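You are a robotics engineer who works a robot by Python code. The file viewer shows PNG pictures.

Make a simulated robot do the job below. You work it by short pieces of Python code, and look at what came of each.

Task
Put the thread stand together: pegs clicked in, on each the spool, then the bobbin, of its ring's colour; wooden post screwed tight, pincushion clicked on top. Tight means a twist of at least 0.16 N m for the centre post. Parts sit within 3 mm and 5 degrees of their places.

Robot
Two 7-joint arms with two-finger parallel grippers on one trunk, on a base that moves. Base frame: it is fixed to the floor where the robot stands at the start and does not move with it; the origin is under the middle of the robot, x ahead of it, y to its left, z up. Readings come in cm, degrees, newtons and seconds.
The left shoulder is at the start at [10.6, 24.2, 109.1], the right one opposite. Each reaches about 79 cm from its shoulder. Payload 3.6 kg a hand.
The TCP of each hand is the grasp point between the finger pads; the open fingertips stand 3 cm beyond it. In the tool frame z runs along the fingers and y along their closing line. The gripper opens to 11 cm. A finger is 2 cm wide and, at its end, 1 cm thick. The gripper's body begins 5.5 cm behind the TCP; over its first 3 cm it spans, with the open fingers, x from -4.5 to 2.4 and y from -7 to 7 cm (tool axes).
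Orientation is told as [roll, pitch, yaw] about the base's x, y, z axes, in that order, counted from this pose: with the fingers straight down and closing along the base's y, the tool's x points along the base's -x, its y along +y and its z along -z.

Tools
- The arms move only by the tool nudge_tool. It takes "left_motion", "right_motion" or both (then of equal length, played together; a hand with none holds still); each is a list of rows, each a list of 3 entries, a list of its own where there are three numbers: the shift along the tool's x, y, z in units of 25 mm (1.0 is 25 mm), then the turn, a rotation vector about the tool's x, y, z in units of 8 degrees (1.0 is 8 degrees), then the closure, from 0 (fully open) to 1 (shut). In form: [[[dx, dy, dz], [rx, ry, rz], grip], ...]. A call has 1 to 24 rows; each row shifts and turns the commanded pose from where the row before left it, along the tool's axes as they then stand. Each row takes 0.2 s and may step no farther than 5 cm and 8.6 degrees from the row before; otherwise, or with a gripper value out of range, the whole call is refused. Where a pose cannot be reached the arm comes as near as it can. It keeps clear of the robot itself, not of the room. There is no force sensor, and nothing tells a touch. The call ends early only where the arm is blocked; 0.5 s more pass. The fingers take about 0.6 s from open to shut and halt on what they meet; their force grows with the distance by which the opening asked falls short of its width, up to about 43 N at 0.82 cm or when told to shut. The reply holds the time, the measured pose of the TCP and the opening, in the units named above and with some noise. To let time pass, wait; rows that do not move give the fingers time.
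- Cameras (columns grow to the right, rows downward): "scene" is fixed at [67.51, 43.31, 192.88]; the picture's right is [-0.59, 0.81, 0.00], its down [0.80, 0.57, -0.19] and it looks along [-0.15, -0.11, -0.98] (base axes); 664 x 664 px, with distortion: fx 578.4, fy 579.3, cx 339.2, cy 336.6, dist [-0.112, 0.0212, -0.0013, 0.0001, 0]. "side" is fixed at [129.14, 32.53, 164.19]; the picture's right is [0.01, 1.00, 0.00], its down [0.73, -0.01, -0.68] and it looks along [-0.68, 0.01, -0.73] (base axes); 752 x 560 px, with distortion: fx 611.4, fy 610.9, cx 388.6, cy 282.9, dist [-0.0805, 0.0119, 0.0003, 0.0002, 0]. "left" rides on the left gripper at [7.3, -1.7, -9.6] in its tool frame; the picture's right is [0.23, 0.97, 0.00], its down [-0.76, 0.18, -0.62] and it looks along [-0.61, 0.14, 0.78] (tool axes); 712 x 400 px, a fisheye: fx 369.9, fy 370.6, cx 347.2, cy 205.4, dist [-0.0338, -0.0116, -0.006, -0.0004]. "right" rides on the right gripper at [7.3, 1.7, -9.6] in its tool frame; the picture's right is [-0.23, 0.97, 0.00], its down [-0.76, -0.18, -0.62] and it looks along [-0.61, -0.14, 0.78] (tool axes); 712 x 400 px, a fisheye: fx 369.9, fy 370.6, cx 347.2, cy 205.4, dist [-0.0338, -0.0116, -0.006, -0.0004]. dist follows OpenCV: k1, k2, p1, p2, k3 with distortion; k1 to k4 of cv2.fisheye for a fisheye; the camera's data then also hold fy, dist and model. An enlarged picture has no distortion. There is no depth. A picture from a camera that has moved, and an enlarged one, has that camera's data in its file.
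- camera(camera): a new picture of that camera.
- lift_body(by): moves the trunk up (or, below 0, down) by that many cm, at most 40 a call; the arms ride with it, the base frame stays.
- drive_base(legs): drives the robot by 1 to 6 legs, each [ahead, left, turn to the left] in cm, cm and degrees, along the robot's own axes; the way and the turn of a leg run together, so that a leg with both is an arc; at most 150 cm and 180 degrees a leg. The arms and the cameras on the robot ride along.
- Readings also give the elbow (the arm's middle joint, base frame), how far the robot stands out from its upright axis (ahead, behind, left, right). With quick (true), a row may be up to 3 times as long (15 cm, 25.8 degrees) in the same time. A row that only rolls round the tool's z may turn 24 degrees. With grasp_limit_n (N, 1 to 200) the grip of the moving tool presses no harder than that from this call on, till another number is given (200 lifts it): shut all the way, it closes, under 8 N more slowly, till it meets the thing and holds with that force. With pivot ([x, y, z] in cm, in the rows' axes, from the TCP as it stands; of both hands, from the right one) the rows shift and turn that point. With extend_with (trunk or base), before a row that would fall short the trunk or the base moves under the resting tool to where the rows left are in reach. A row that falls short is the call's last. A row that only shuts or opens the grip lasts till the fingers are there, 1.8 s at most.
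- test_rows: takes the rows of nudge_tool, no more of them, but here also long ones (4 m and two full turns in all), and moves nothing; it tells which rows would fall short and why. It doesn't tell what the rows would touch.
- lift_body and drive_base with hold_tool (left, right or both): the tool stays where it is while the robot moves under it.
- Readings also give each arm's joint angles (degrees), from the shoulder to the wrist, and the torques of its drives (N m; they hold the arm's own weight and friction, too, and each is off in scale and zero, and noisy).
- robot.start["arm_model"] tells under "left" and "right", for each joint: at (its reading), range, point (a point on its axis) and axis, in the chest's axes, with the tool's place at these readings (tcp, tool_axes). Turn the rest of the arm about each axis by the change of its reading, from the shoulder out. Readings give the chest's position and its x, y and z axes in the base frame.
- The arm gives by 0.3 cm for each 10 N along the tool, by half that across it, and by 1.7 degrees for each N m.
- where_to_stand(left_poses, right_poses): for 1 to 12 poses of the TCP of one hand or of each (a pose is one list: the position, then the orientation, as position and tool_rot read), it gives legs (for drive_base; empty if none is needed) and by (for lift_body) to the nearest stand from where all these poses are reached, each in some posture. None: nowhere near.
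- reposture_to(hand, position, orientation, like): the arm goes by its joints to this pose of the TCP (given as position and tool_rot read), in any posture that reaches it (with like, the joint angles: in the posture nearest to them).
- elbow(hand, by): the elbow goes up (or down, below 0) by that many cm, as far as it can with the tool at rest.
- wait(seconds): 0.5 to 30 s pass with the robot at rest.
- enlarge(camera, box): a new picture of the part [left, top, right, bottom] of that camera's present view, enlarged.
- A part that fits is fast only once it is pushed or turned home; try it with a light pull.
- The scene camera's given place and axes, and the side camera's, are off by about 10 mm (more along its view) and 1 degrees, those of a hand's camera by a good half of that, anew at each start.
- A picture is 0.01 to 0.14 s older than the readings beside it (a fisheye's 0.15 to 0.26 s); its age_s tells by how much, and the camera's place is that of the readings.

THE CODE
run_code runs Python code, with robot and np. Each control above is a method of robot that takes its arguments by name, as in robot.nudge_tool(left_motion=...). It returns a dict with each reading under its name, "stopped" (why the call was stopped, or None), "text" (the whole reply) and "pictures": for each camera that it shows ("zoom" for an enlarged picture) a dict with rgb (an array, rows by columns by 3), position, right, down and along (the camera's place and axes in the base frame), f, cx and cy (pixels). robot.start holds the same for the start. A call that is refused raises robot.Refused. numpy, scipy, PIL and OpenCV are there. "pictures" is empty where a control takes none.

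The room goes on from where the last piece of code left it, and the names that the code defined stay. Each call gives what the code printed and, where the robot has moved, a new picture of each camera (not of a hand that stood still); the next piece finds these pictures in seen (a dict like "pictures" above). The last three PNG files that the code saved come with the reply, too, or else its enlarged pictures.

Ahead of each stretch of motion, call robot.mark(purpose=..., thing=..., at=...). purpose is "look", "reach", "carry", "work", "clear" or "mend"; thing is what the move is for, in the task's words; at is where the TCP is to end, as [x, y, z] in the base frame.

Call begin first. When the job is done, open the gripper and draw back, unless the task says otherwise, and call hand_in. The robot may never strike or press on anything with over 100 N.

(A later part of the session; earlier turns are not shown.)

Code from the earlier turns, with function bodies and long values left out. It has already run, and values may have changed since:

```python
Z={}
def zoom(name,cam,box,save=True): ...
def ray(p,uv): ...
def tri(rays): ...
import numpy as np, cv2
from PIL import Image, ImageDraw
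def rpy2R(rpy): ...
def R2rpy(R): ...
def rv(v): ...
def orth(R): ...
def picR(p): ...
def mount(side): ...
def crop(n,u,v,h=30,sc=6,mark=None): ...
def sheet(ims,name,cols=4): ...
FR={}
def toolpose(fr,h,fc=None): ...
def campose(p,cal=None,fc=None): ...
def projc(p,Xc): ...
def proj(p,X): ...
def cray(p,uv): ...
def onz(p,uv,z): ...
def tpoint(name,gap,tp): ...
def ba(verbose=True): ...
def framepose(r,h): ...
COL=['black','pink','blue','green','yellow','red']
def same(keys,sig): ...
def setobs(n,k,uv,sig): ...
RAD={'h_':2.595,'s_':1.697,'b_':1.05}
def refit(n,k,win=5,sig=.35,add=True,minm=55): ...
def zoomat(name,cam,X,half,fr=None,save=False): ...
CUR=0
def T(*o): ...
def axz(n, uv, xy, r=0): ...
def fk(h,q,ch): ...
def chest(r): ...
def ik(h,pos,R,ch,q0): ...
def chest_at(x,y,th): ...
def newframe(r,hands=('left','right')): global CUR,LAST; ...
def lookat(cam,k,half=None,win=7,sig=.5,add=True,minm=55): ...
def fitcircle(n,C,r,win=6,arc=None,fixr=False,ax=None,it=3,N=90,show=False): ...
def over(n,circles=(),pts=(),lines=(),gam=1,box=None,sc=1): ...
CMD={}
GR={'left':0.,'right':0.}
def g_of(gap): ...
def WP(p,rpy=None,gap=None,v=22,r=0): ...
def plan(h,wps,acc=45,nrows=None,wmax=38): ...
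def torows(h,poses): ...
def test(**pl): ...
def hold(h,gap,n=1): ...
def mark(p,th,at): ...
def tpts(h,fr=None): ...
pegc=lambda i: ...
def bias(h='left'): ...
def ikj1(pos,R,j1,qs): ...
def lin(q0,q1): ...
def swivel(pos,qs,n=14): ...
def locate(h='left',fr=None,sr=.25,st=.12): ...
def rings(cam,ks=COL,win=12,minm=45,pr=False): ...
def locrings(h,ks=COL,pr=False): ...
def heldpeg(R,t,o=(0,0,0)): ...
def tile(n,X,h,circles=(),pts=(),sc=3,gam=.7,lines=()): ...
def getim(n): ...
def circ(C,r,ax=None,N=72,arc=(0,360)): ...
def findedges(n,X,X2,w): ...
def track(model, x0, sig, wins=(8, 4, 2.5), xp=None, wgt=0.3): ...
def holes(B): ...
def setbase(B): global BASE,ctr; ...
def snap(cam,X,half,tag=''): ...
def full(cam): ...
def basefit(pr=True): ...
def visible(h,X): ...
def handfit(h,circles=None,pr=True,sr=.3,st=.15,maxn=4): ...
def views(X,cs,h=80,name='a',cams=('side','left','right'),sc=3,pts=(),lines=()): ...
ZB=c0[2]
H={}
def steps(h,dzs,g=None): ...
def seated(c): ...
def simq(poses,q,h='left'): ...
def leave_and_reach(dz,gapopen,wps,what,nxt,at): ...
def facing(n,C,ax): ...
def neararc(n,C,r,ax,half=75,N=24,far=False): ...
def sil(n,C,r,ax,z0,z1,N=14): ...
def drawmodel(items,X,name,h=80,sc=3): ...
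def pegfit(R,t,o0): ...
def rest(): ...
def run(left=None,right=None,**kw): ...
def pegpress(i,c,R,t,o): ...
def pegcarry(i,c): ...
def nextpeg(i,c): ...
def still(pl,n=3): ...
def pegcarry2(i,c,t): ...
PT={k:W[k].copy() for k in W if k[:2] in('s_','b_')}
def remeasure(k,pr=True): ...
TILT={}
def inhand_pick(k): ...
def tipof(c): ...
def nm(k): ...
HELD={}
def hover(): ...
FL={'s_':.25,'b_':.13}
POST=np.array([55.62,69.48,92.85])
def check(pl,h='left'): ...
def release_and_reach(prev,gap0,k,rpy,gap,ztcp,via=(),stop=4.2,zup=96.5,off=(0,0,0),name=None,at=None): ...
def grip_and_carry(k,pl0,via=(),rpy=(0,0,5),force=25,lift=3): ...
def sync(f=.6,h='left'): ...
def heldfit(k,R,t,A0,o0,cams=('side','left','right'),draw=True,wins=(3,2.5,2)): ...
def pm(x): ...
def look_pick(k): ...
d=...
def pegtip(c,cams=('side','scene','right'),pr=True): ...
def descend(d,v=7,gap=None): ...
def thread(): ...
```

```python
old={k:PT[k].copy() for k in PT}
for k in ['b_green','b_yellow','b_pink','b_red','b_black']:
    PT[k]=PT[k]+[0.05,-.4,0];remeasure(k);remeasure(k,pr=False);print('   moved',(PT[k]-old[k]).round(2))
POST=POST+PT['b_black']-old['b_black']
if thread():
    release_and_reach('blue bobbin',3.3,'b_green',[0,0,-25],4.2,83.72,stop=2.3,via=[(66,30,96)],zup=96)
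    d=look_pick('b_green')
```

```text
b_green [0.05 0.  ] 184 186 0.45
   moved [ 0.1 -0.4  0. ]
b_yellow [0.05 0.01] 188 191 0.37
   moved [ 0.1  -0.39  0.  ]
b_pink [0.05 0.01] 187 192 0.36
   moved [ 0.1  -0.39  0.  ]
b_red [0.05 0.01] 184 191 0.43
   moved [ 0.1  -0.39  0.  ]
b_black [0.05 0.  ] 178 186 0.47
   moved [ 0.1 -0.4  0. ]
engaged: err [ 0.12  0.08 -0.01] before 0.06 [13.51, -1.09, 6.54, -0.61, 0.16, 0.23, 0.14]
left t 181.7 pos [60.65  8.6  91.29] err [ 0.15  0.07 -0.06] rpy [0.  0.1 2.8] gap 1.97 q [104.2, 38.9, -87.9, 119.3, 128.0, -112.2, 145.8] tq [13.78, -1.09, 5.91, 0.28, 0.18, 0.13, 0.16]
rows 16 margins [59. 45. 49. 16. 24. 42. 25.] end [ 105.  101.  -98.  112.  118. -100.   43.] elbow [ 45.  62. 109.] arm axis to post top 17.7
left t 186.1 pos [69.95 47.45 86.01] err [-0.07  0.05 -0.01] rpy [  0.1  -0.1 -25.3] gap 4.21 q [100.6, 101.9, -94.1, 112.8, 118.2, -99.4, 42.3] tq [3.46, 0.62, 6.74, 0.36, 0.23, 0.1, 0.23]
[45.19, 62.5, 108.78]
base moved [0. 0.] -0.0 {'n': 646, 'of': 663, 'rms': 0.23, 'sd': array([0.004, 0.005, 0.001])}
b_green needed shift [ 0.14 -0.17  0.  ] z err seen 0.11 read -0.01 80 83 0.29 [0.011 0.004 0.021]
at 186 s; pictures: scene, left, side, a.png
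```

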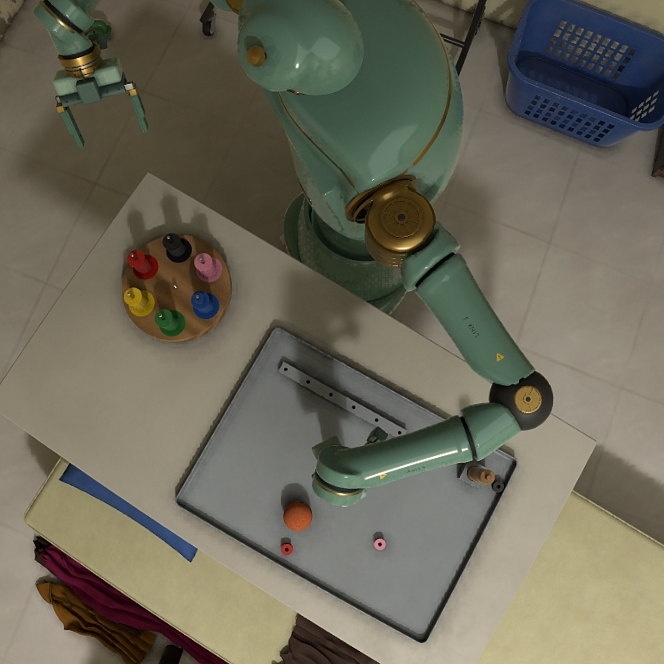

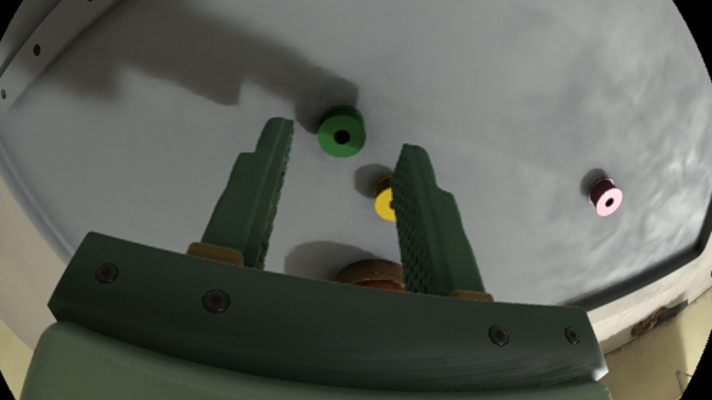

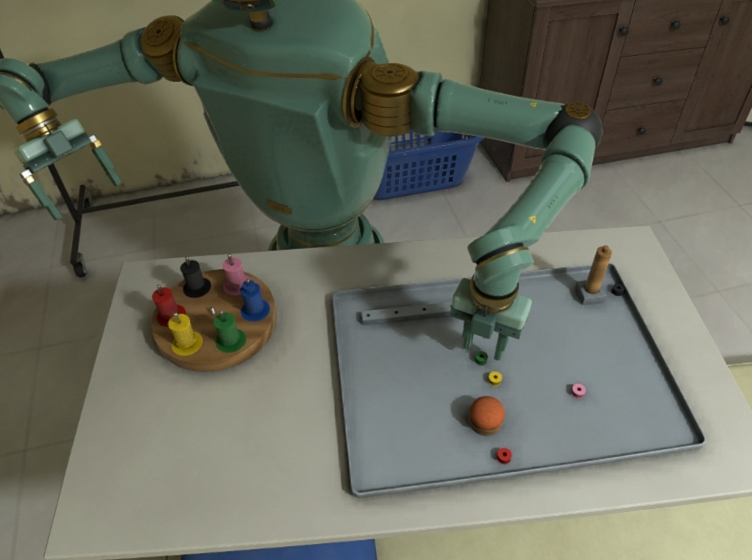

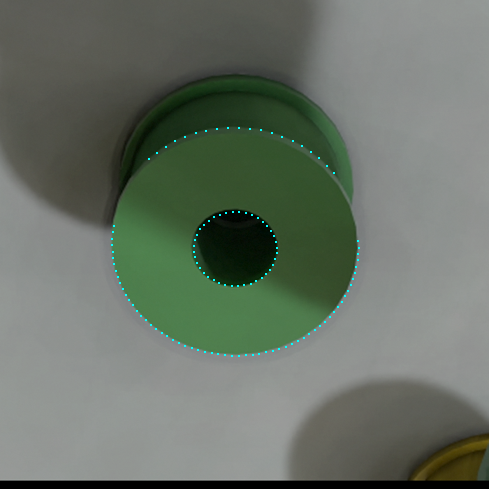

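```python
def descend(d,v=5,gap=None):
    R,p=CMD['left'];tg=np.r_[p[:2]+d[:2],HELD['tg'][2]]
    pl=plan('left',[WP(np.r_[tg[:2],p[2]-.6],v=v),WP(tg,None,gap,v=v)]);mg,dm=check(pl);assert dm>7.5
    return pl
grip_and_carry('b_green',descend(d),via=[(68.5,30)],rpy=(0,0,7),force=15,lift=4)
```

```text
rows 3 margins [ 70.  46.  50.  32.  47.  66. 130.] end [ 99. 100. -97. 112. 115. -94.  41.] elbow [ 46.  62. 109.] arm axis to post top 17.1
left t 189.0 pos [70.11 47.22 83.57] err [-0.05 -0.01 -0.15] rpy [ -0.1   0.2 -25.2] gap 2.03 q [98.5, 100.2, -96.7, 111.4, 114.6, -93.7, 40.2] tq [3.83, 0.8, 6.37, -0.01, 0.23, 0.12, 0.15]
rows 14 margins [58. 46. 52. 22. 24. 40. 34.] end [ 110.   34.  -89.  101.  133. -114.  138.] elbow [ 66.  34. 111.] arm axis to post top 17.5
left t 192.5 pos [67.54  5.35 94.12] err [ 0.1  -0.   -0.12] rpy [-0.2  0.1  7.1] gap 2.02 q [112.6, 33.7, -94.0, 100.5, 132.1, -108.6, 134.3] tq [14.62, -0.6, 6.6, -0.61, 0.18, 0.28, 0.08]
[65.86, 34.39, 113.16]
left fit [67.477  5.331 94.208] [-0.13  0.13  7.04] corr [ 0.06  0.04 -0.03] [-0.06 -0.02  0.09] 195 215 0.49 [0.044 0.039 0.021]
right fit [ 45.961 -22.05   99.428] [ -0.07 -32.19  50.06] corr [ 0.12 -0.07  0.  ] [-0.07  0.01 -0.03] 326 425 0.46 [0.037 0.033 0.037]
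in hand [0.161 0.007 2.116] tilt [0.   0.01] axis [0.12 0.15] 208 226 0.44
to tip [-0.015  0.023 -0.382]
at 193 s; pictures: scene, left, side, a.png
```

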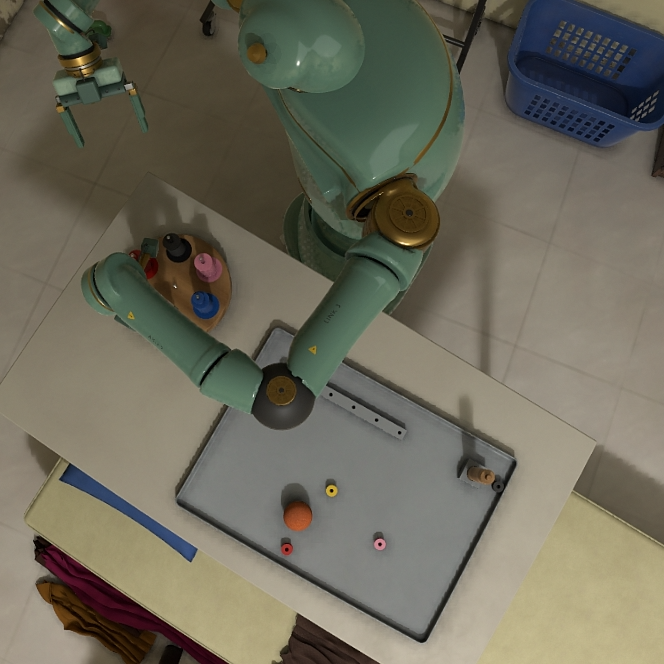

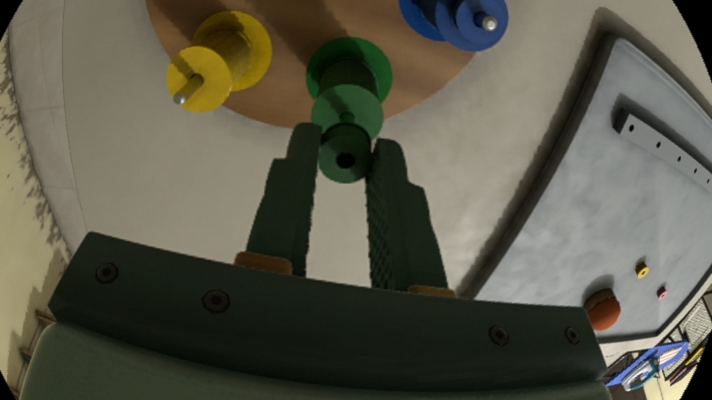

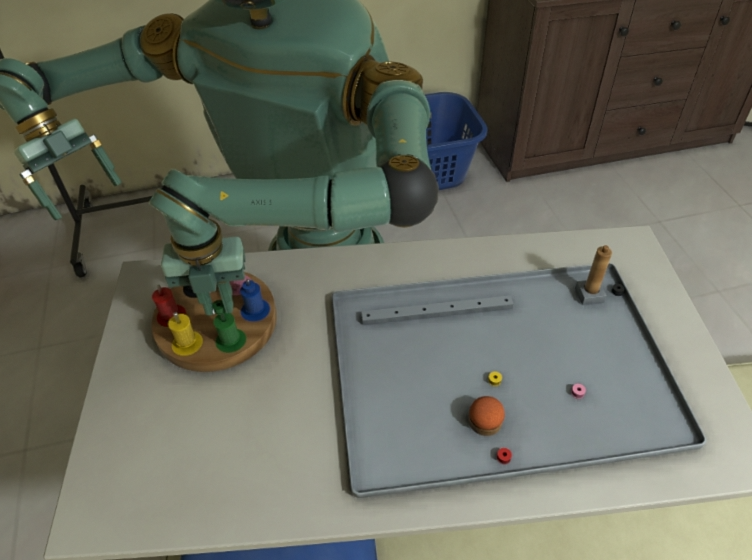

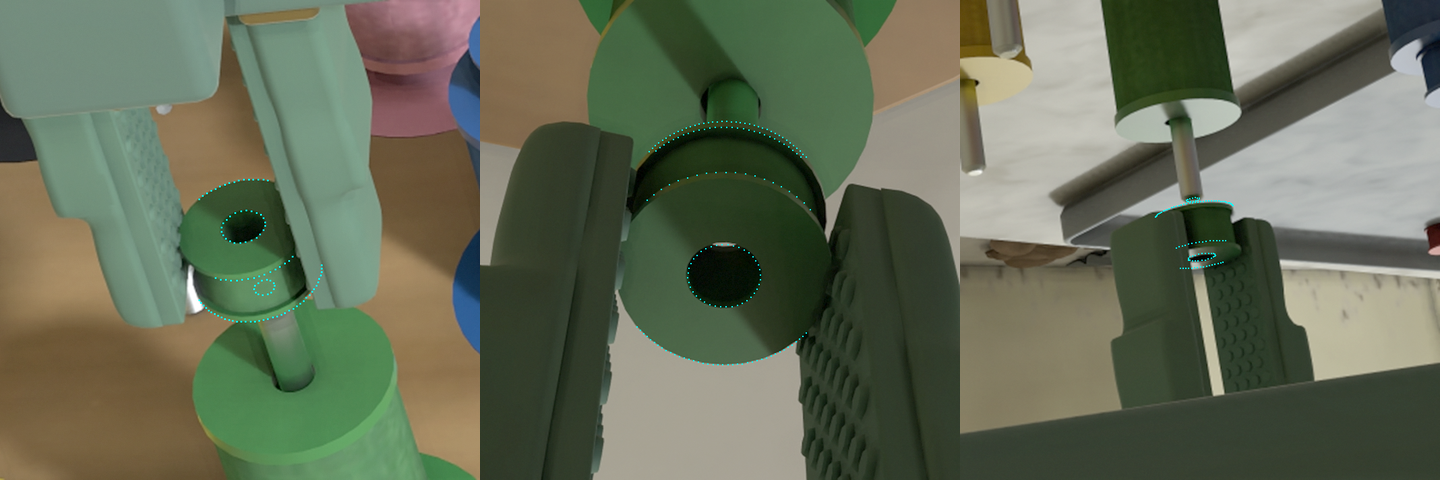

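```python
if thread():
    for k in ['b_yellow']:remeasure(k)
    release_and_reach('green bobbin',3.3,'b_yellow',[0,0,-5],4.2,83.78,stop=2.3,zup=96)
    d=look_pick('b_yellow')
    assert np.hypot(*d[:2])<.4
    grip_and_carry('b_yellow',descend(d),via=[(71,25)],rpy=(0,0,7),force=15,lift=4)
```

```text
engaged: err [ 0.   -0.12  0.05] before -0.03 [15.65, -0.41, 6.83, -0.24, 0.21, 0.19, 0.15]
left t 194.7 pos [67.42  5.24 91.65] err [ 0.04 -0.14 -0.02] rpy [-0.2  0.1  7.1] gap 2.02 q [109.6, 33.8, -94.5, 101.1, 128.0, -106.2, 133.7] tq [14.47, -0.65, 6.87, -0.28, 0.17, 0.27, 0.17]
b_yellow [-0. -0.] 189 191 0.33
rows 16 margins [54. 51. 46. 28. 28. 44. 38.] end [ 108.   96. -101.  100.  119. -100.   56.] elbow [ 48.  61. 109.] arm axis to post top 17.6
left t 199.0 pos [74.23 49.11 85.91] err [ 0.04 -0.07 -0.17] rpy [ 0.1  0.  -4.8] gap 4.14 q [102.7, 96.1, -95.7, 100.8, 119.4, -99.9, 56.6] tq [5.81, 0.62, 6.93, 0.58, 0.11, 0.16, 0.19]
[48.12, 61.18, 108.51]
base moved [-0.  0.] -0.0 {'n': 638, 'of': 657, 'rms': 0.21, 'sd': array([0.004, 0.005, 0.001])}
b_yellow needed shift [-0.1  0.1  0. ] z err seen -0.13 read -0.17 58 74 0.5 [0.024 0.005 0.042]
rows 3 margins [ 68.  51.  48.  43.  46.  66. 117.] end [101.  96. -99. 100. 116. -94.  54.] elbow [ 48.  61. 109.] arm axis to post top 17.1
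left t 201.9 pos [74.13 49.28 83.65] err [ 0.04 -0.   -0.13] rpy [-0.1  0.1 -4.9] gap 1.98 q [100.3, 95.7, -97.7, 100.1, 116.7, -94.0, 53.6] tq [5.03, -0.14, 6.58, -0.2, 0.2, 0.1, 0.12]
rows 16 margins [57. 43. 51. 29. 27. 43. 37.] end [ 111.   20.  -92.   85.  132. -111.  135.] elbow [ 65.  27. 112.] arm axis to post top 17.4
left t 205.9 pos [67.7  -2.   94.26] err [ 0.1   0.03 -0.05] rpy [-0.1 -0.1  7. ] gap 1.97 q [113.7, 19.9, -96.2, 85.5, 133.0, -106.5, 131.6] tq [15.94, 0.2, 6.69, -0.53, 0.11, 0.2, 0.16]
[64.95, 26.77, 114.06]
left fit [67.7   -2.073 94.384] [-0.02 -0.12  6.88] corr [ 0.04 -0.06 -0.09] [ 0.   -0.08  0.12] 312 337 0.45 [0.025 0.027 0.021]
right fit [ 45.957 -22.046  99.436] [ -0.09 -32.15  50.08] corr [ 0.07 -0.06  0.01] [-0.07  0.02 -0.01] 328 420 0.49 [0.035 0.035 0.04 ]
in hand [-0.079  0.009  2.192] tilt [0.01 0.02] axis [-0.11  0.01] 176 196 0.45
to tip [-0.12   0.042 -0.482]
at 206 s; pictures: scene, left, side, a.png
```

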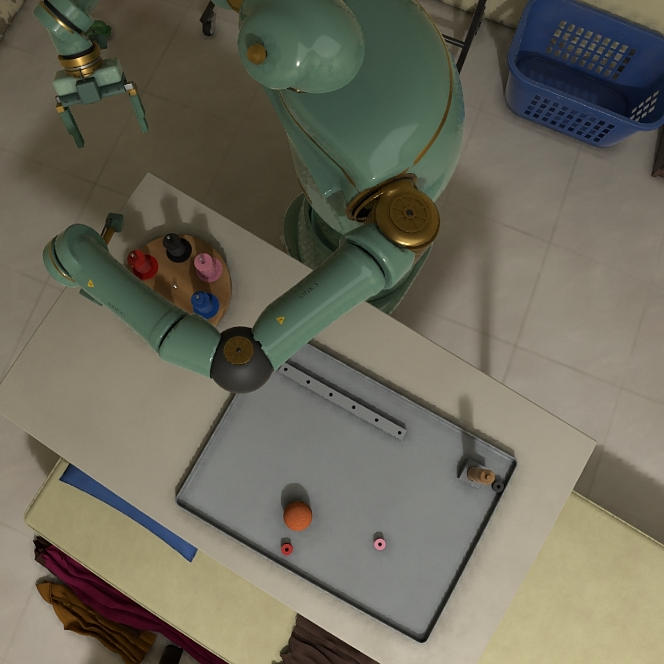

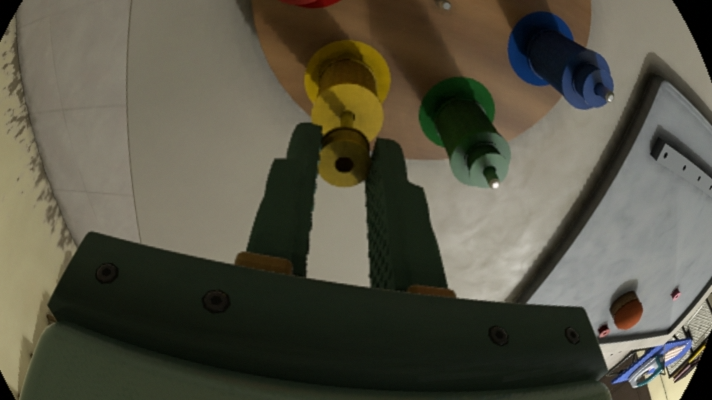

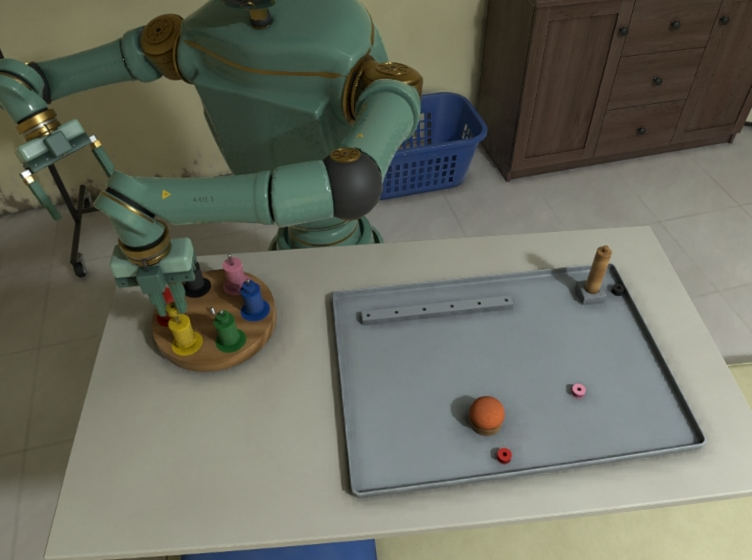

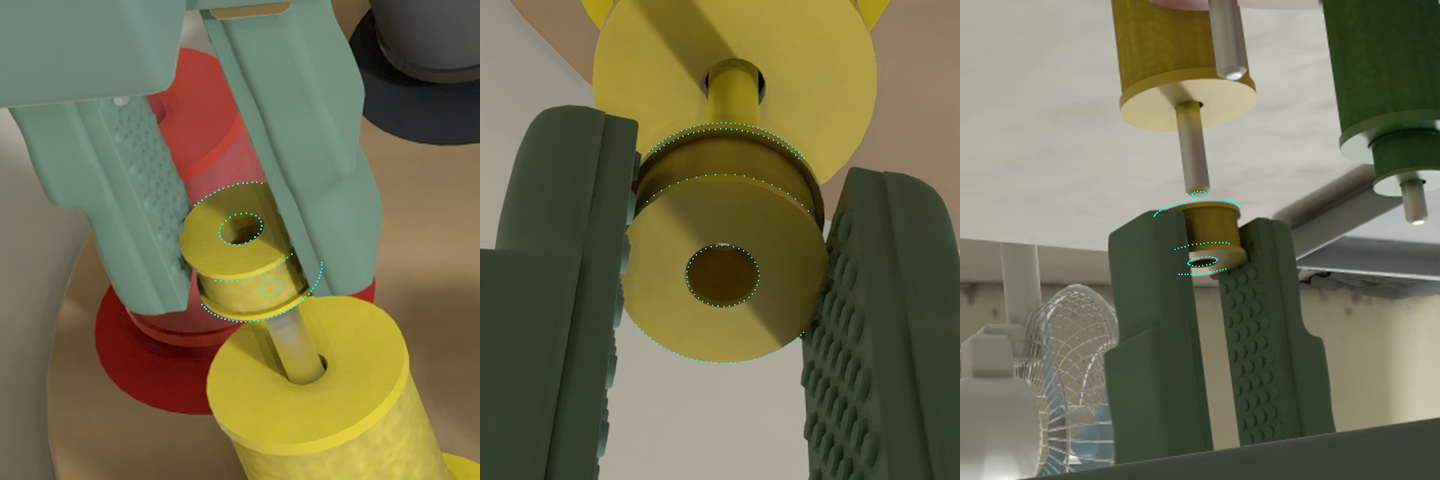

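```python
if thread():
    remeasure('b_red')
    release_and_reach('yellow bobbin',3.3,'b_red',[0,0,7],4.2,83.78,stop=2.3,zup=96)
    d=look_pick('b_red')
    assert np.hypot(*d[:2])<.4
    grip_and_carry('b_red',descend(d),via=[(77,27)],rpy=(0,0,7),force=15,lift=6)
```

```text
engaged: err [ 0.04 -0.13  0.04] before 0.08 [17.01, 0.32, 6.35, -0.26, 0.18, 0.18, 0.2]
left t 207.7 pos [67.59 -2.03 91.68] err [ 0.1  -0.06  0.04] rpy [-0. -0.  7.] gap 1.97 q [110.8, 20.0, -96.8, 86.2, 129.3, -103.9, 131.0] tq [16.72, -0.57, 6.53, -0.65, 0.15, 0.21, 0.12]
b_red [0. 0.] 184 191 0.41
rows 19 margins [54. 43. 50. 46. 29. 47. 40.] end [  98.   70.  -90.   56.  123. -102.   51.] elbow [ 59.  52. 108.] arm axis to post top 22.7
left t 212.8 pos [87.9  48.91 86.13] err [ 0.06 -0.02  0.05] rpy [0.1 0.3 6.9] gap 4.19 q [96.0, 69.7, -85.9, 56.5, 122.1, -103.8, 52.0] tq [11.8, 2.14, 5.4, 0.31, 0.12, 0.1, 0.16]
[59.21, 52.66, 107.25]
base moved [ 0. -0.] 0.0 {'n': 641, 'of': 658, 'rms': 0.22, 'sd': array([0.004, 0.005, 0.001])}
b_red needed shift [ 0.02 -0.01  0.  ] z err seen 0.18 read 0.05 80 83 0.3 [0.011 0.004 0.021]
rows 3 margins [ 75.  78.  61.  53.  43.  62. 121.] end [ 93.  69. -86.  55. 121. -99.  49.] elbow [ 59.  52. 107.] arm axis to post top 22.2
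left t 216.1 pos [87.91 48.97 83.87] err [0.06 0.06 0.09] rpy [-0.1  0.1  6.9] gap 1.97 q [92.8, 68.9, -85.5, 55.2, 120.8, -99.7, 49.6] tq [11.68, 2.57, 5.16, -0.13, 0.33, 0.04, 0.11]
rows 19 margins [55. 35. 53. 39. 28. 44. 30.] end [ 113.   12.  -94.   87.  133. -108.  142.] elbow [ 64.  23. 114.] arm axis to post top 22.3
left t 220.5 pos [61.62 -6.11 94.56] err [-0.05  0.1   0.04] rpy [-0.   0.2  6.9] gap 1.97 q [115.2, 12.2, -96.1, 87.6, 134.3, -105.0, 140.4] tq [16.68, 0.55, 6.52, -0.91, 0.11, 0.22, 0.16]
[64.01, 22.59, 114.7]
left fit [61.549 -6.099 94.567] [ 0.27 -0.1   6.92] corr [ 0.34 -0.22 -0.01] [-0.07  0.01  0.01] 332 396 0.44 [0.022 0.03  0.026]
right fit [ 45.959 -22.07   99.427] [-5.000e-02 -3.219e+01  5.005e+01] corr [ 0.13 -0.05  0.01] [-0.07 -0.01 -0.03] 331 422 0.5 [0.037 0.034 0.038]
in hand [0.106 0.009 2.355] tilt [0.01 0.  ] axis [-0.07 -0.27] 161 203 0.5
to tip [ 0.147 -0.13  -0.502]
at 221 s; pictures: scene, left, side, a.png
```

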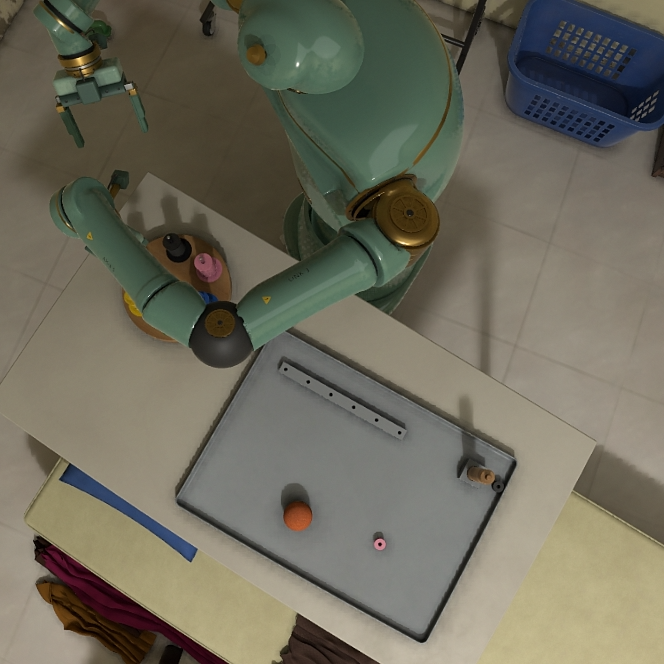

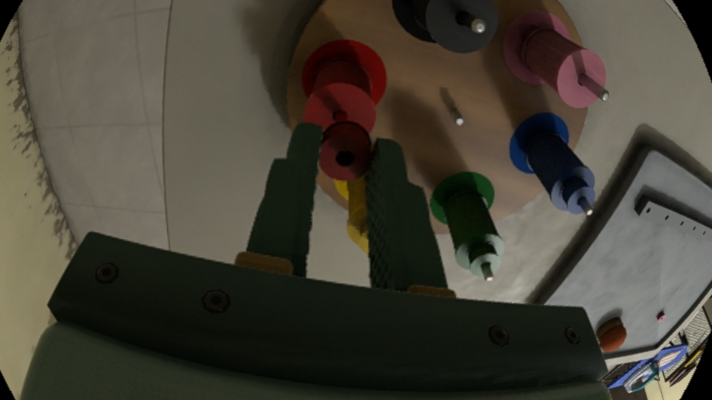

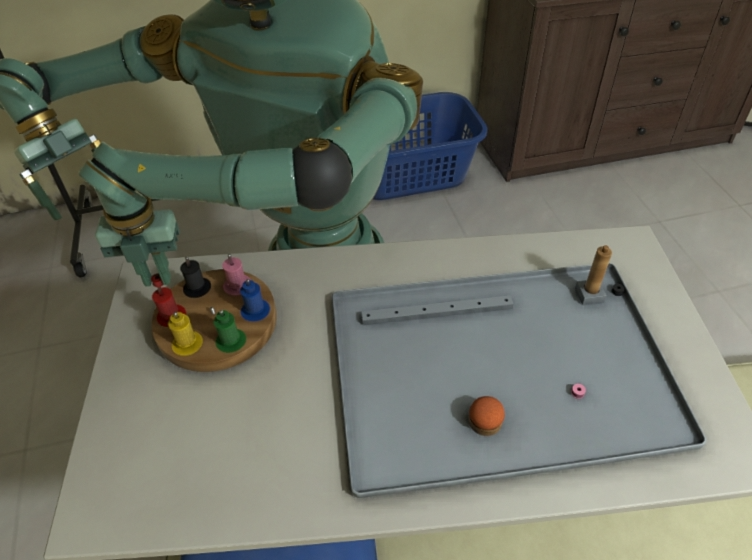

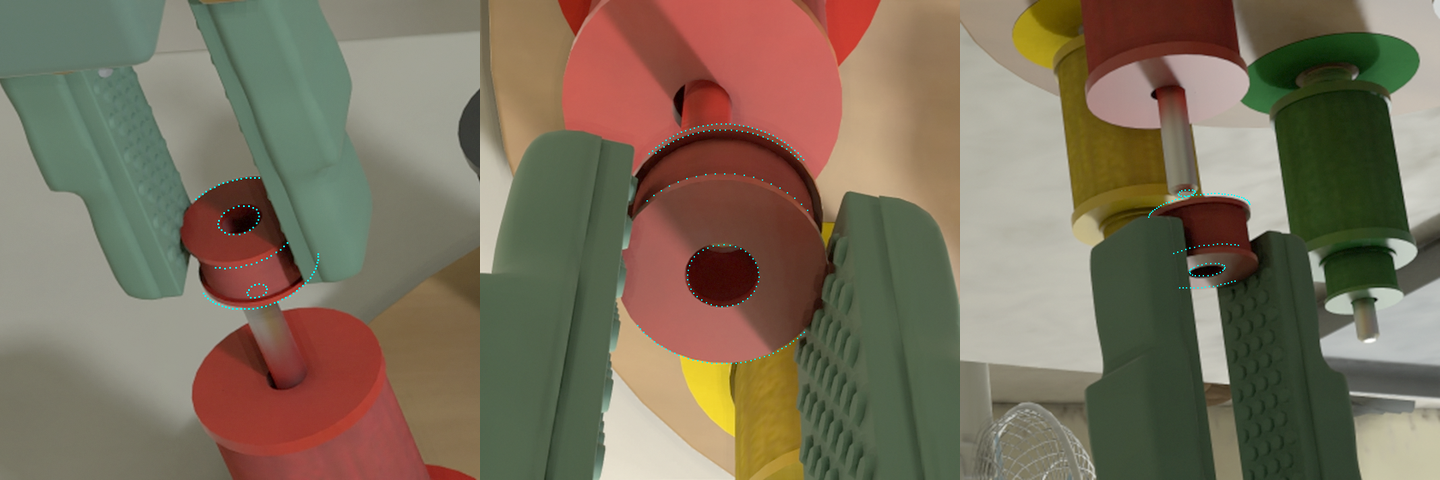

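```python
def pegtip2(c):
    ns=[snap('side',H[c]+[0,0,6.5],20),snap('right',H[c]+[0,0,7],30),snap('left',H[c]+[0,0,6],45)]
    def model(x):
        a=np.array([x[0],x[1],7.75]);ax=rv(np.cross([0,0,1],a/np.linalg.norm(a)))
        return sil(ns[0],H[c],.293,ax,5.7,6.9,16)+sil(ns[1],H[c],.293,ax,5.8,7.5,24)+sil(ns[2],H[c],.293,ax,5.6,6.1,10)
    x,info=track(model,TILT[c][:2],[.1,.1],wins=(9,5,2.5));print(c,x.round(3),(x-TILT[c][:2]).round(3),info)
    drawmodel(model(x),H[c]+[0,0,6.3],'b',h=130,sc=1.6);return x
x=pegtip2('red')
```

```text
red [ 0.025 -0.109] [ 0.03  -0.054] {'n': 57, 'of': 77, 'rms': 0.45, 'sd': array([0.021, 0.013])}
at 221 s; pictures: b.png
```

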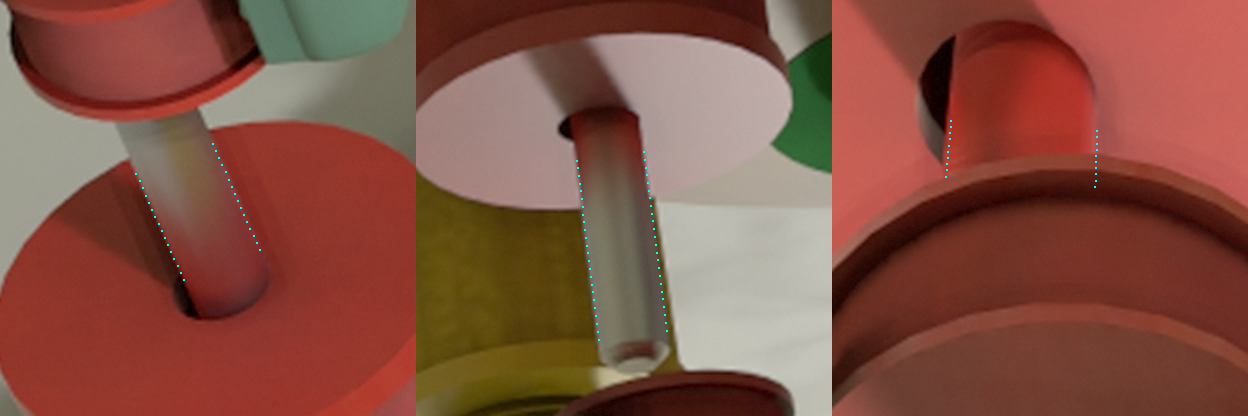

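```python
TILT['red']=np.r_[x,0]
if thread():
    remeasure('b_pink')
    release_and_reach('red bobbin',3.3,'b_pink',[0,0,-15],4.2,83.72,stop=2.3,zup=96)
    d=look_pick('b_pink')
    assert np.hypot(*d[:2])<.4
    grip_and_carry('b_pink',descend(d),via=[(70,42),(63,22)],rpy=(0,0,-3),force=15,lift=4)
    x=pegtip2('pink')
```

```text
engaged: err [0.1  0.07 0.01] before 0.05 [16.18, -0.19, 6.25, -0.79, 0.14, 0.18, 0.15]
left t 222.5 pos [61.98 -6.23 91.87] err [0.14 0.12 0.03] rpy [-0.   0.2  7. ] gap 1.97 q [112.1, 12.0, -97.0, 87.0, 130.3, -102.8, 139.0] tq [16.39, 0.81, 6.38, -1.1, 0.16, 0.21, 0.1]
b_pink [ 0. -0.] 183 192 0.35
rows 22 margins [52. 35. 41. 24. 28. 41. 32.] end [ 114.   97. -106.   74.  122. -101.   20.] elbow [ 48.  61. 108.] arm axis to post top 15.4
left t 228.6 pos [76.98 62.28 85.89] err [ 0.18 -0.07 -0.13] rpy [ -0.1  -0.1 -14.7] gap 4.19 q [103.2, 96.2, -96.6, 73.9, 122.8, -99.4, 19.3] tq [4.14, -0.61, 6.12, -0.33, 0.17, 0.19, 0.2]
[48.48, 61.21, 108.32]
base moved [-0.  0.] -0.0 {'n': 645, 'of': 665, 'rms': 0.22, 'sd': array([0.004, 0.005, 0.001])}
b_pink needed shift [0.03 0.01 0.  ] z err seen -0.07 read -0.13 80 88 0.29 [0.011 0.002 0.02 ]
rows 3 margins [ 67.  51.  47.  71.  41.  66. 154.] end [ 102.   95. -100.   73.  122.  -94.   16.] elbow [ 48.  61. 108.] arm axis to post top 15.1
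left t 231.5 pos [76.94 62.2  83.53] err [ 0.12 -0.16 -0.19] rpy [ -0.1   0.2 -15.2] gap 1.98 q [100.9, 95.1, -98.9, 72.8, 122.2, -94.1, 16.2] tq [4.06, 0.32, 5.94, -0.7, 0.2, 0.12, 0.21]
rows 19 margins [57. 47. 50. 14. 22. 38. 20.] end [ 110.   28.  -88.  121.  134. -112.  152.] elbow [ 66.  31. 112.] arm axis to post top 15.4
left t 236.0 pos [54.68  4.4  94.27] err [-0.01 -0.05  0.08] rpy [ 0.  -0.1 -3. ] gap 1.98 q [111.2, 28.1, -88.2, 120.9, 133.9, -111.3, 152.2] tq [12.76, -0.02, 6.39, -0.43, 0.21, 0.16, 0.12]
[66.28, 31.1, 112.38]
left fit [54.688  4.518 94.329] [ 0.08 -0.13 -2.97] corr [ 0.04 -0.03  0.04] [0.01 0.12 0.06] 267 316 0.34 [0.035 0.037 0.036]
right fit [ 45.965 -22.031  99.444] [ -0.1  -32.13  50.07] corr [ 0.05 -0.05  0.  ] [-0.06  0.02 -0.01] 327 425 0.5 [0.034 0.034 0.04 ]
in hand [0.117 0.01  2.214] tilt [-0.    0.02] axis [-0.11 -0.07] 188 217 0.49
to tip [-0.068 -0.076 -0.405]
pink [0.129 0.041] [0.017 0.002] {'n': 70, 'of': 70, 'rms': 0.37, 'sd': array([0.008, 0.008])}
at 236 s; pictures: scene, left, side, a.png, b.png
```

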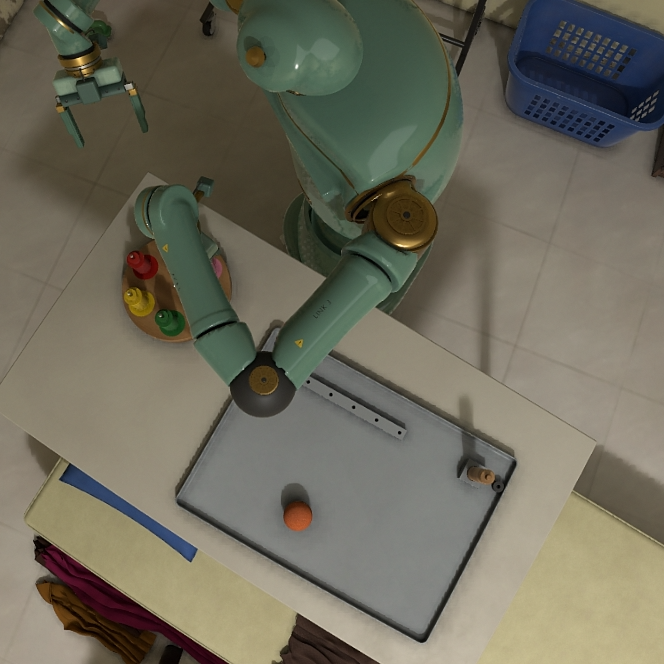

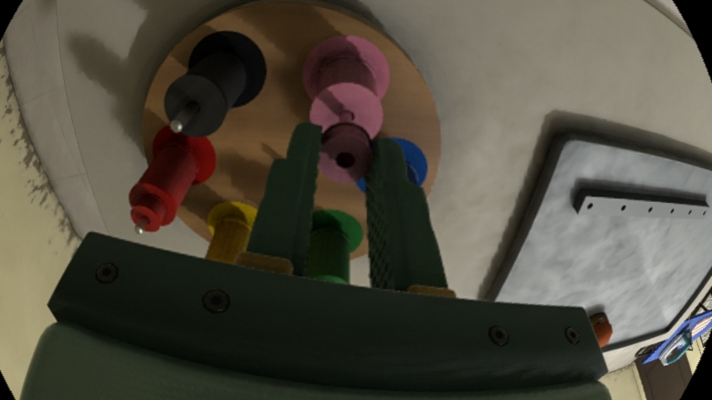

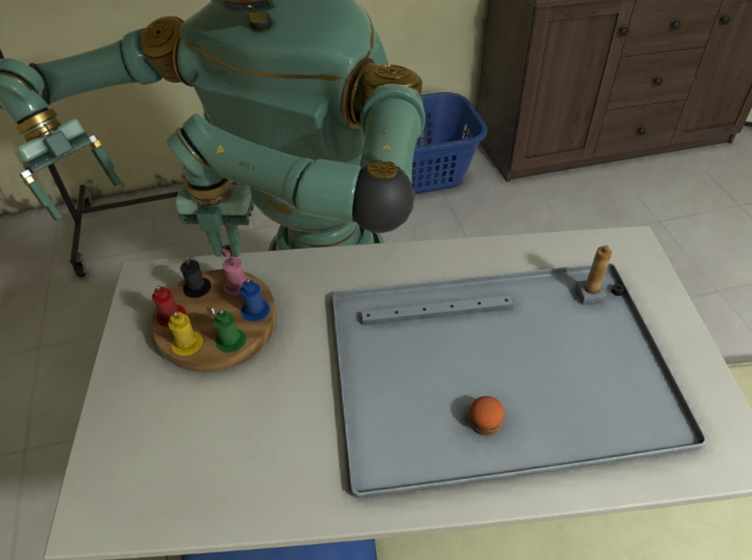

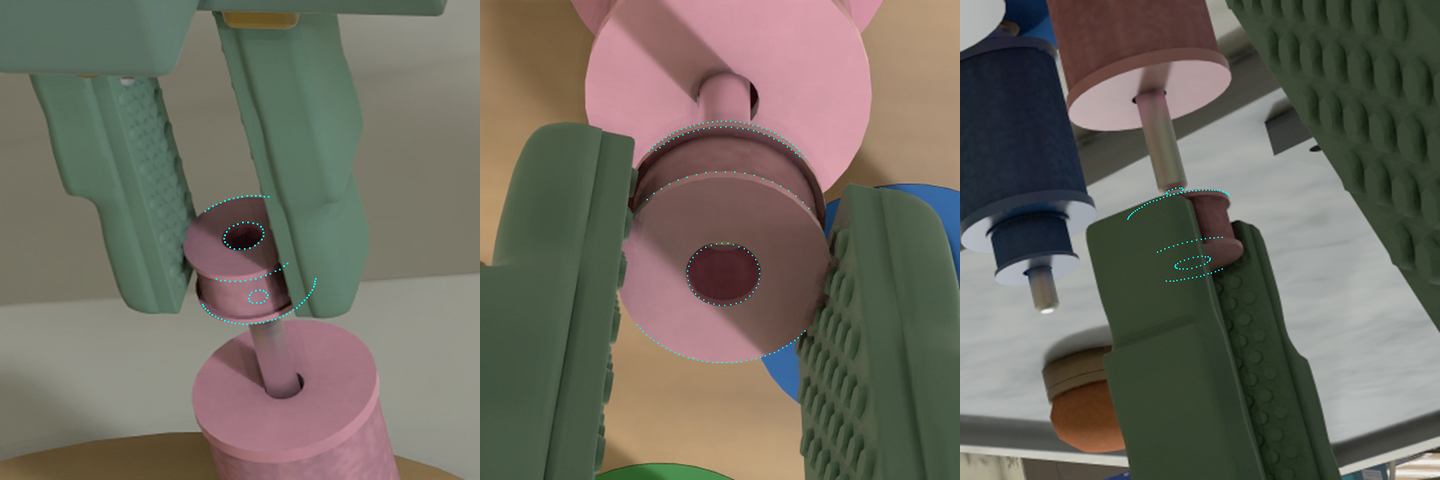

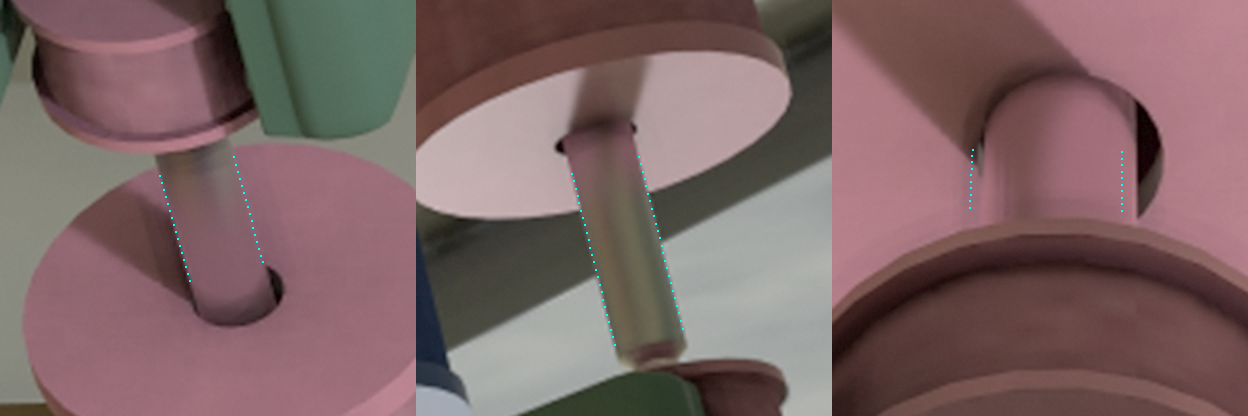

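```python
HELD['bot']=HELD['bot']+[-.015,-.035,0]
print(thread())
remeasure('b_black');print(PT['b_black'],POST)
n=snap('scene',PT['b_black'],20,'w');n2=snap('side',PT['b_black'],20,'w')
nv=np.array([np.cos(np.radians(97.6)),np.sin(np.radians(97.6)),0]);tv=np.array([nv[1],-nv[0],0]);B=PT['b_black']
ln=[(np.r_[B[:2],81.76]+nv*dd-tv*4,np.r_[B[:2],81.76]+nv*dd+tv*4) for dd in(1.2,1.5)]
sheet([over(n,[(B,1.05)],lines=ln,gam=.7),over(n2,[(B,1.05)],lines=ln,gam=.7).crop((44,0,708,664))],'a',2)
```

```text
engaged: err [ 0.06  0.06 -0.05] before 0.14 [12.86, -0.48, 5.94, -0.17, 0.18, 0.28, 0.18]
left t 238.8 pos [54.64  4.47 91.65] err [0.04 0.07 0.04] rpy [-0.  -0.1 -3. ] gap 1.98 q [107.7, 28.1, -89.7, 121.5, 128.9, -109.7, 151.7] tq [12.79, -1.33, 5.96, -0.55, 0.13, 0.24, 0.13]
True
b_black [-0.  0.] 178 186 0.46
[54.92783348 74.48812083 81.5624937 ] [55.72359569 69.08261959 92.85      ]
at 239 s; pictures: scene, left, side, a.png
```

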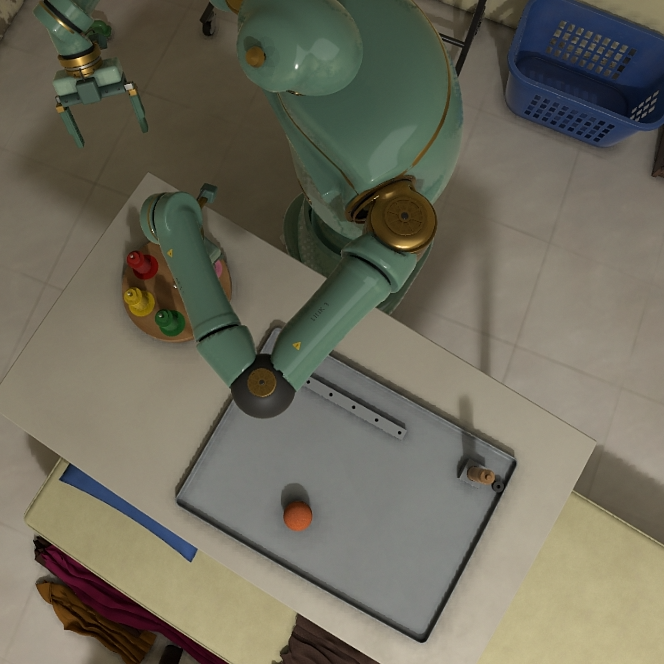

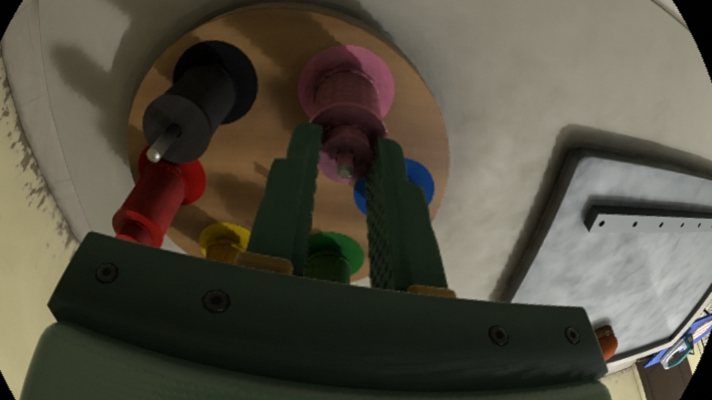

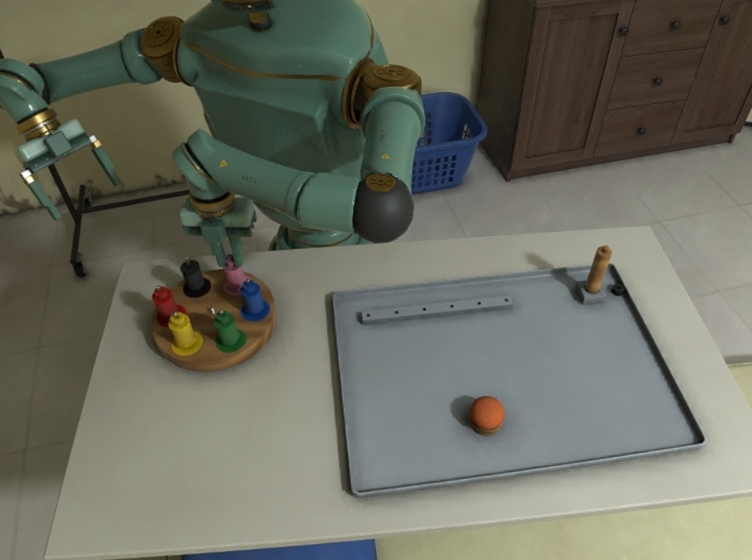

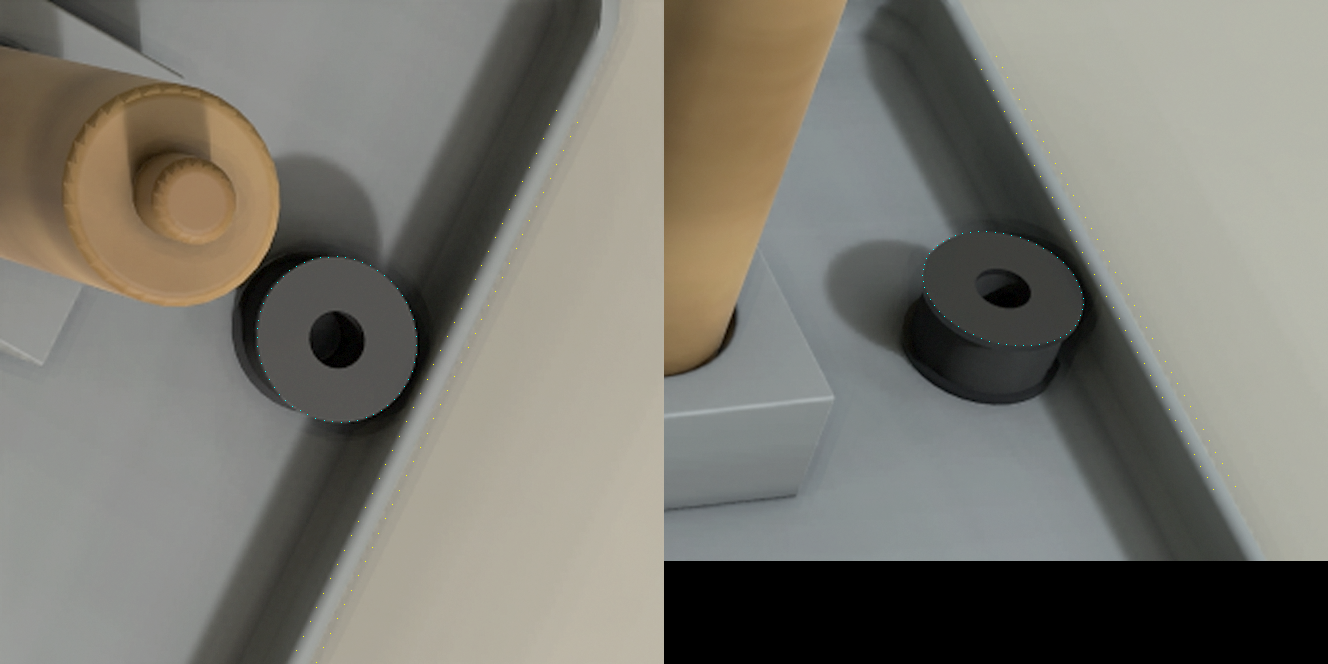

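```python
def release_and_reach(prev,gap0,k,rpy,gap,ztcp,via=(),stop=4.2,zup=96.5,off=(0,0,0),name=None,at=None,zv=None,dmin=8.5):
    R,p=CMD['left'];P_=np.r_[(PT[k] if at is None else at)[:2],ztcp]+off;name=name or nm(k)
    sv=GR['left'];GR['left']=g_of(gap0)
    zv=zv or max(ztcp+stop+4.5,93.5);first=np.array(via[0][:2] if via else P_[:2],float);u=first-p[:2];u*=min(1,9/np.linalg.norm(u))
    wps=[WP([p[0],p[1],p[2]+1],v=8),WP([p[0],p[1],zup],r=2.2),WP(np.r_[p[:2]+u,zup],None,gap,r=4)]+[WP(v[:3],v[3] if len(v)>3 else None,r=10) for v in via]+[WP([P_[0],P_[1],zv],rpy,r=3),WP(P_+[0,0,stop],v=8)]
    pl=plan('left',wps);GR['left']=sv
    mg,dm=check(pl);assert dm>dmin
    R_,t_=CMD['left'];cs=[pl[i] for i in np.unique(np.linspace(0,len(pl)-1,min(24,len(pl))).round().astype(int))]
    tx=robot.test_rows(left_motion=torows('left',cs))['text'];assert 'every row' in tx,tx
    mark('clear',prev,[p[0],p[1],zup]);run([(R,p,g_of(gap0))],quiet=True,grasp_limit_n=200)
    mark('reach',name,P_);r=run(still(pl,2));print(r['left_elbow']);HELD['tg']=P_
    basefit()
release_and_reach('pink bobbin',3.3,'b_black',[0,-13,-82.4],4.0,83.8,via=[(65,32,97,[0,-3,-32]),(63,60,99,[0,-10,-66])],stop=4.8,zup=96,off=nv*.275,zv=99)
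d=look_pick('b_black')
R,t=toolpose(CUR,'left');print('post top in tool',R.T@(POST-t))
n=snap('side',POST,45,'p');Image.fromarray(Z[n]['rgb']).save('b.png')
```

```text
rows 25 margins [26. 16. 58.  9.  2. -4. 20.] end [ 144.  131.  -89.   78.  147. -168.  -33.] elbow [33. 62. 97.] arm axis to post top 14.4
left t 245.6 pos [54.89 74.79 88.57] err [-0.    0.03 -0.03] rpy [  0.  -13.2 -82.1] gap 4.0 q [123.4, 131.1, -91.3, 78.2, 135.9, -132.0, -59.3] tq [-5.38, -6.63, 6.11, 1.9, 0.29, 0.21, 0.18]
[30.65, 63.31, 102.64]
base moved [ 0. -0.] 0.0 {'n': 644, 'of': 662, 'rms': 0.22, 'sd': array([0.004, 0.005, 0.001])}
b_black needed shift [-0.01 -0.07  0.  ] z err seen 0.02 read -0.03 72 86 0.34 [0.006 0.018 0.027]
post top in tool [-6.59035615  0.04396859 -2.85339084]
at 246 s; pictures: scene, left, side, a.png, b.png
```

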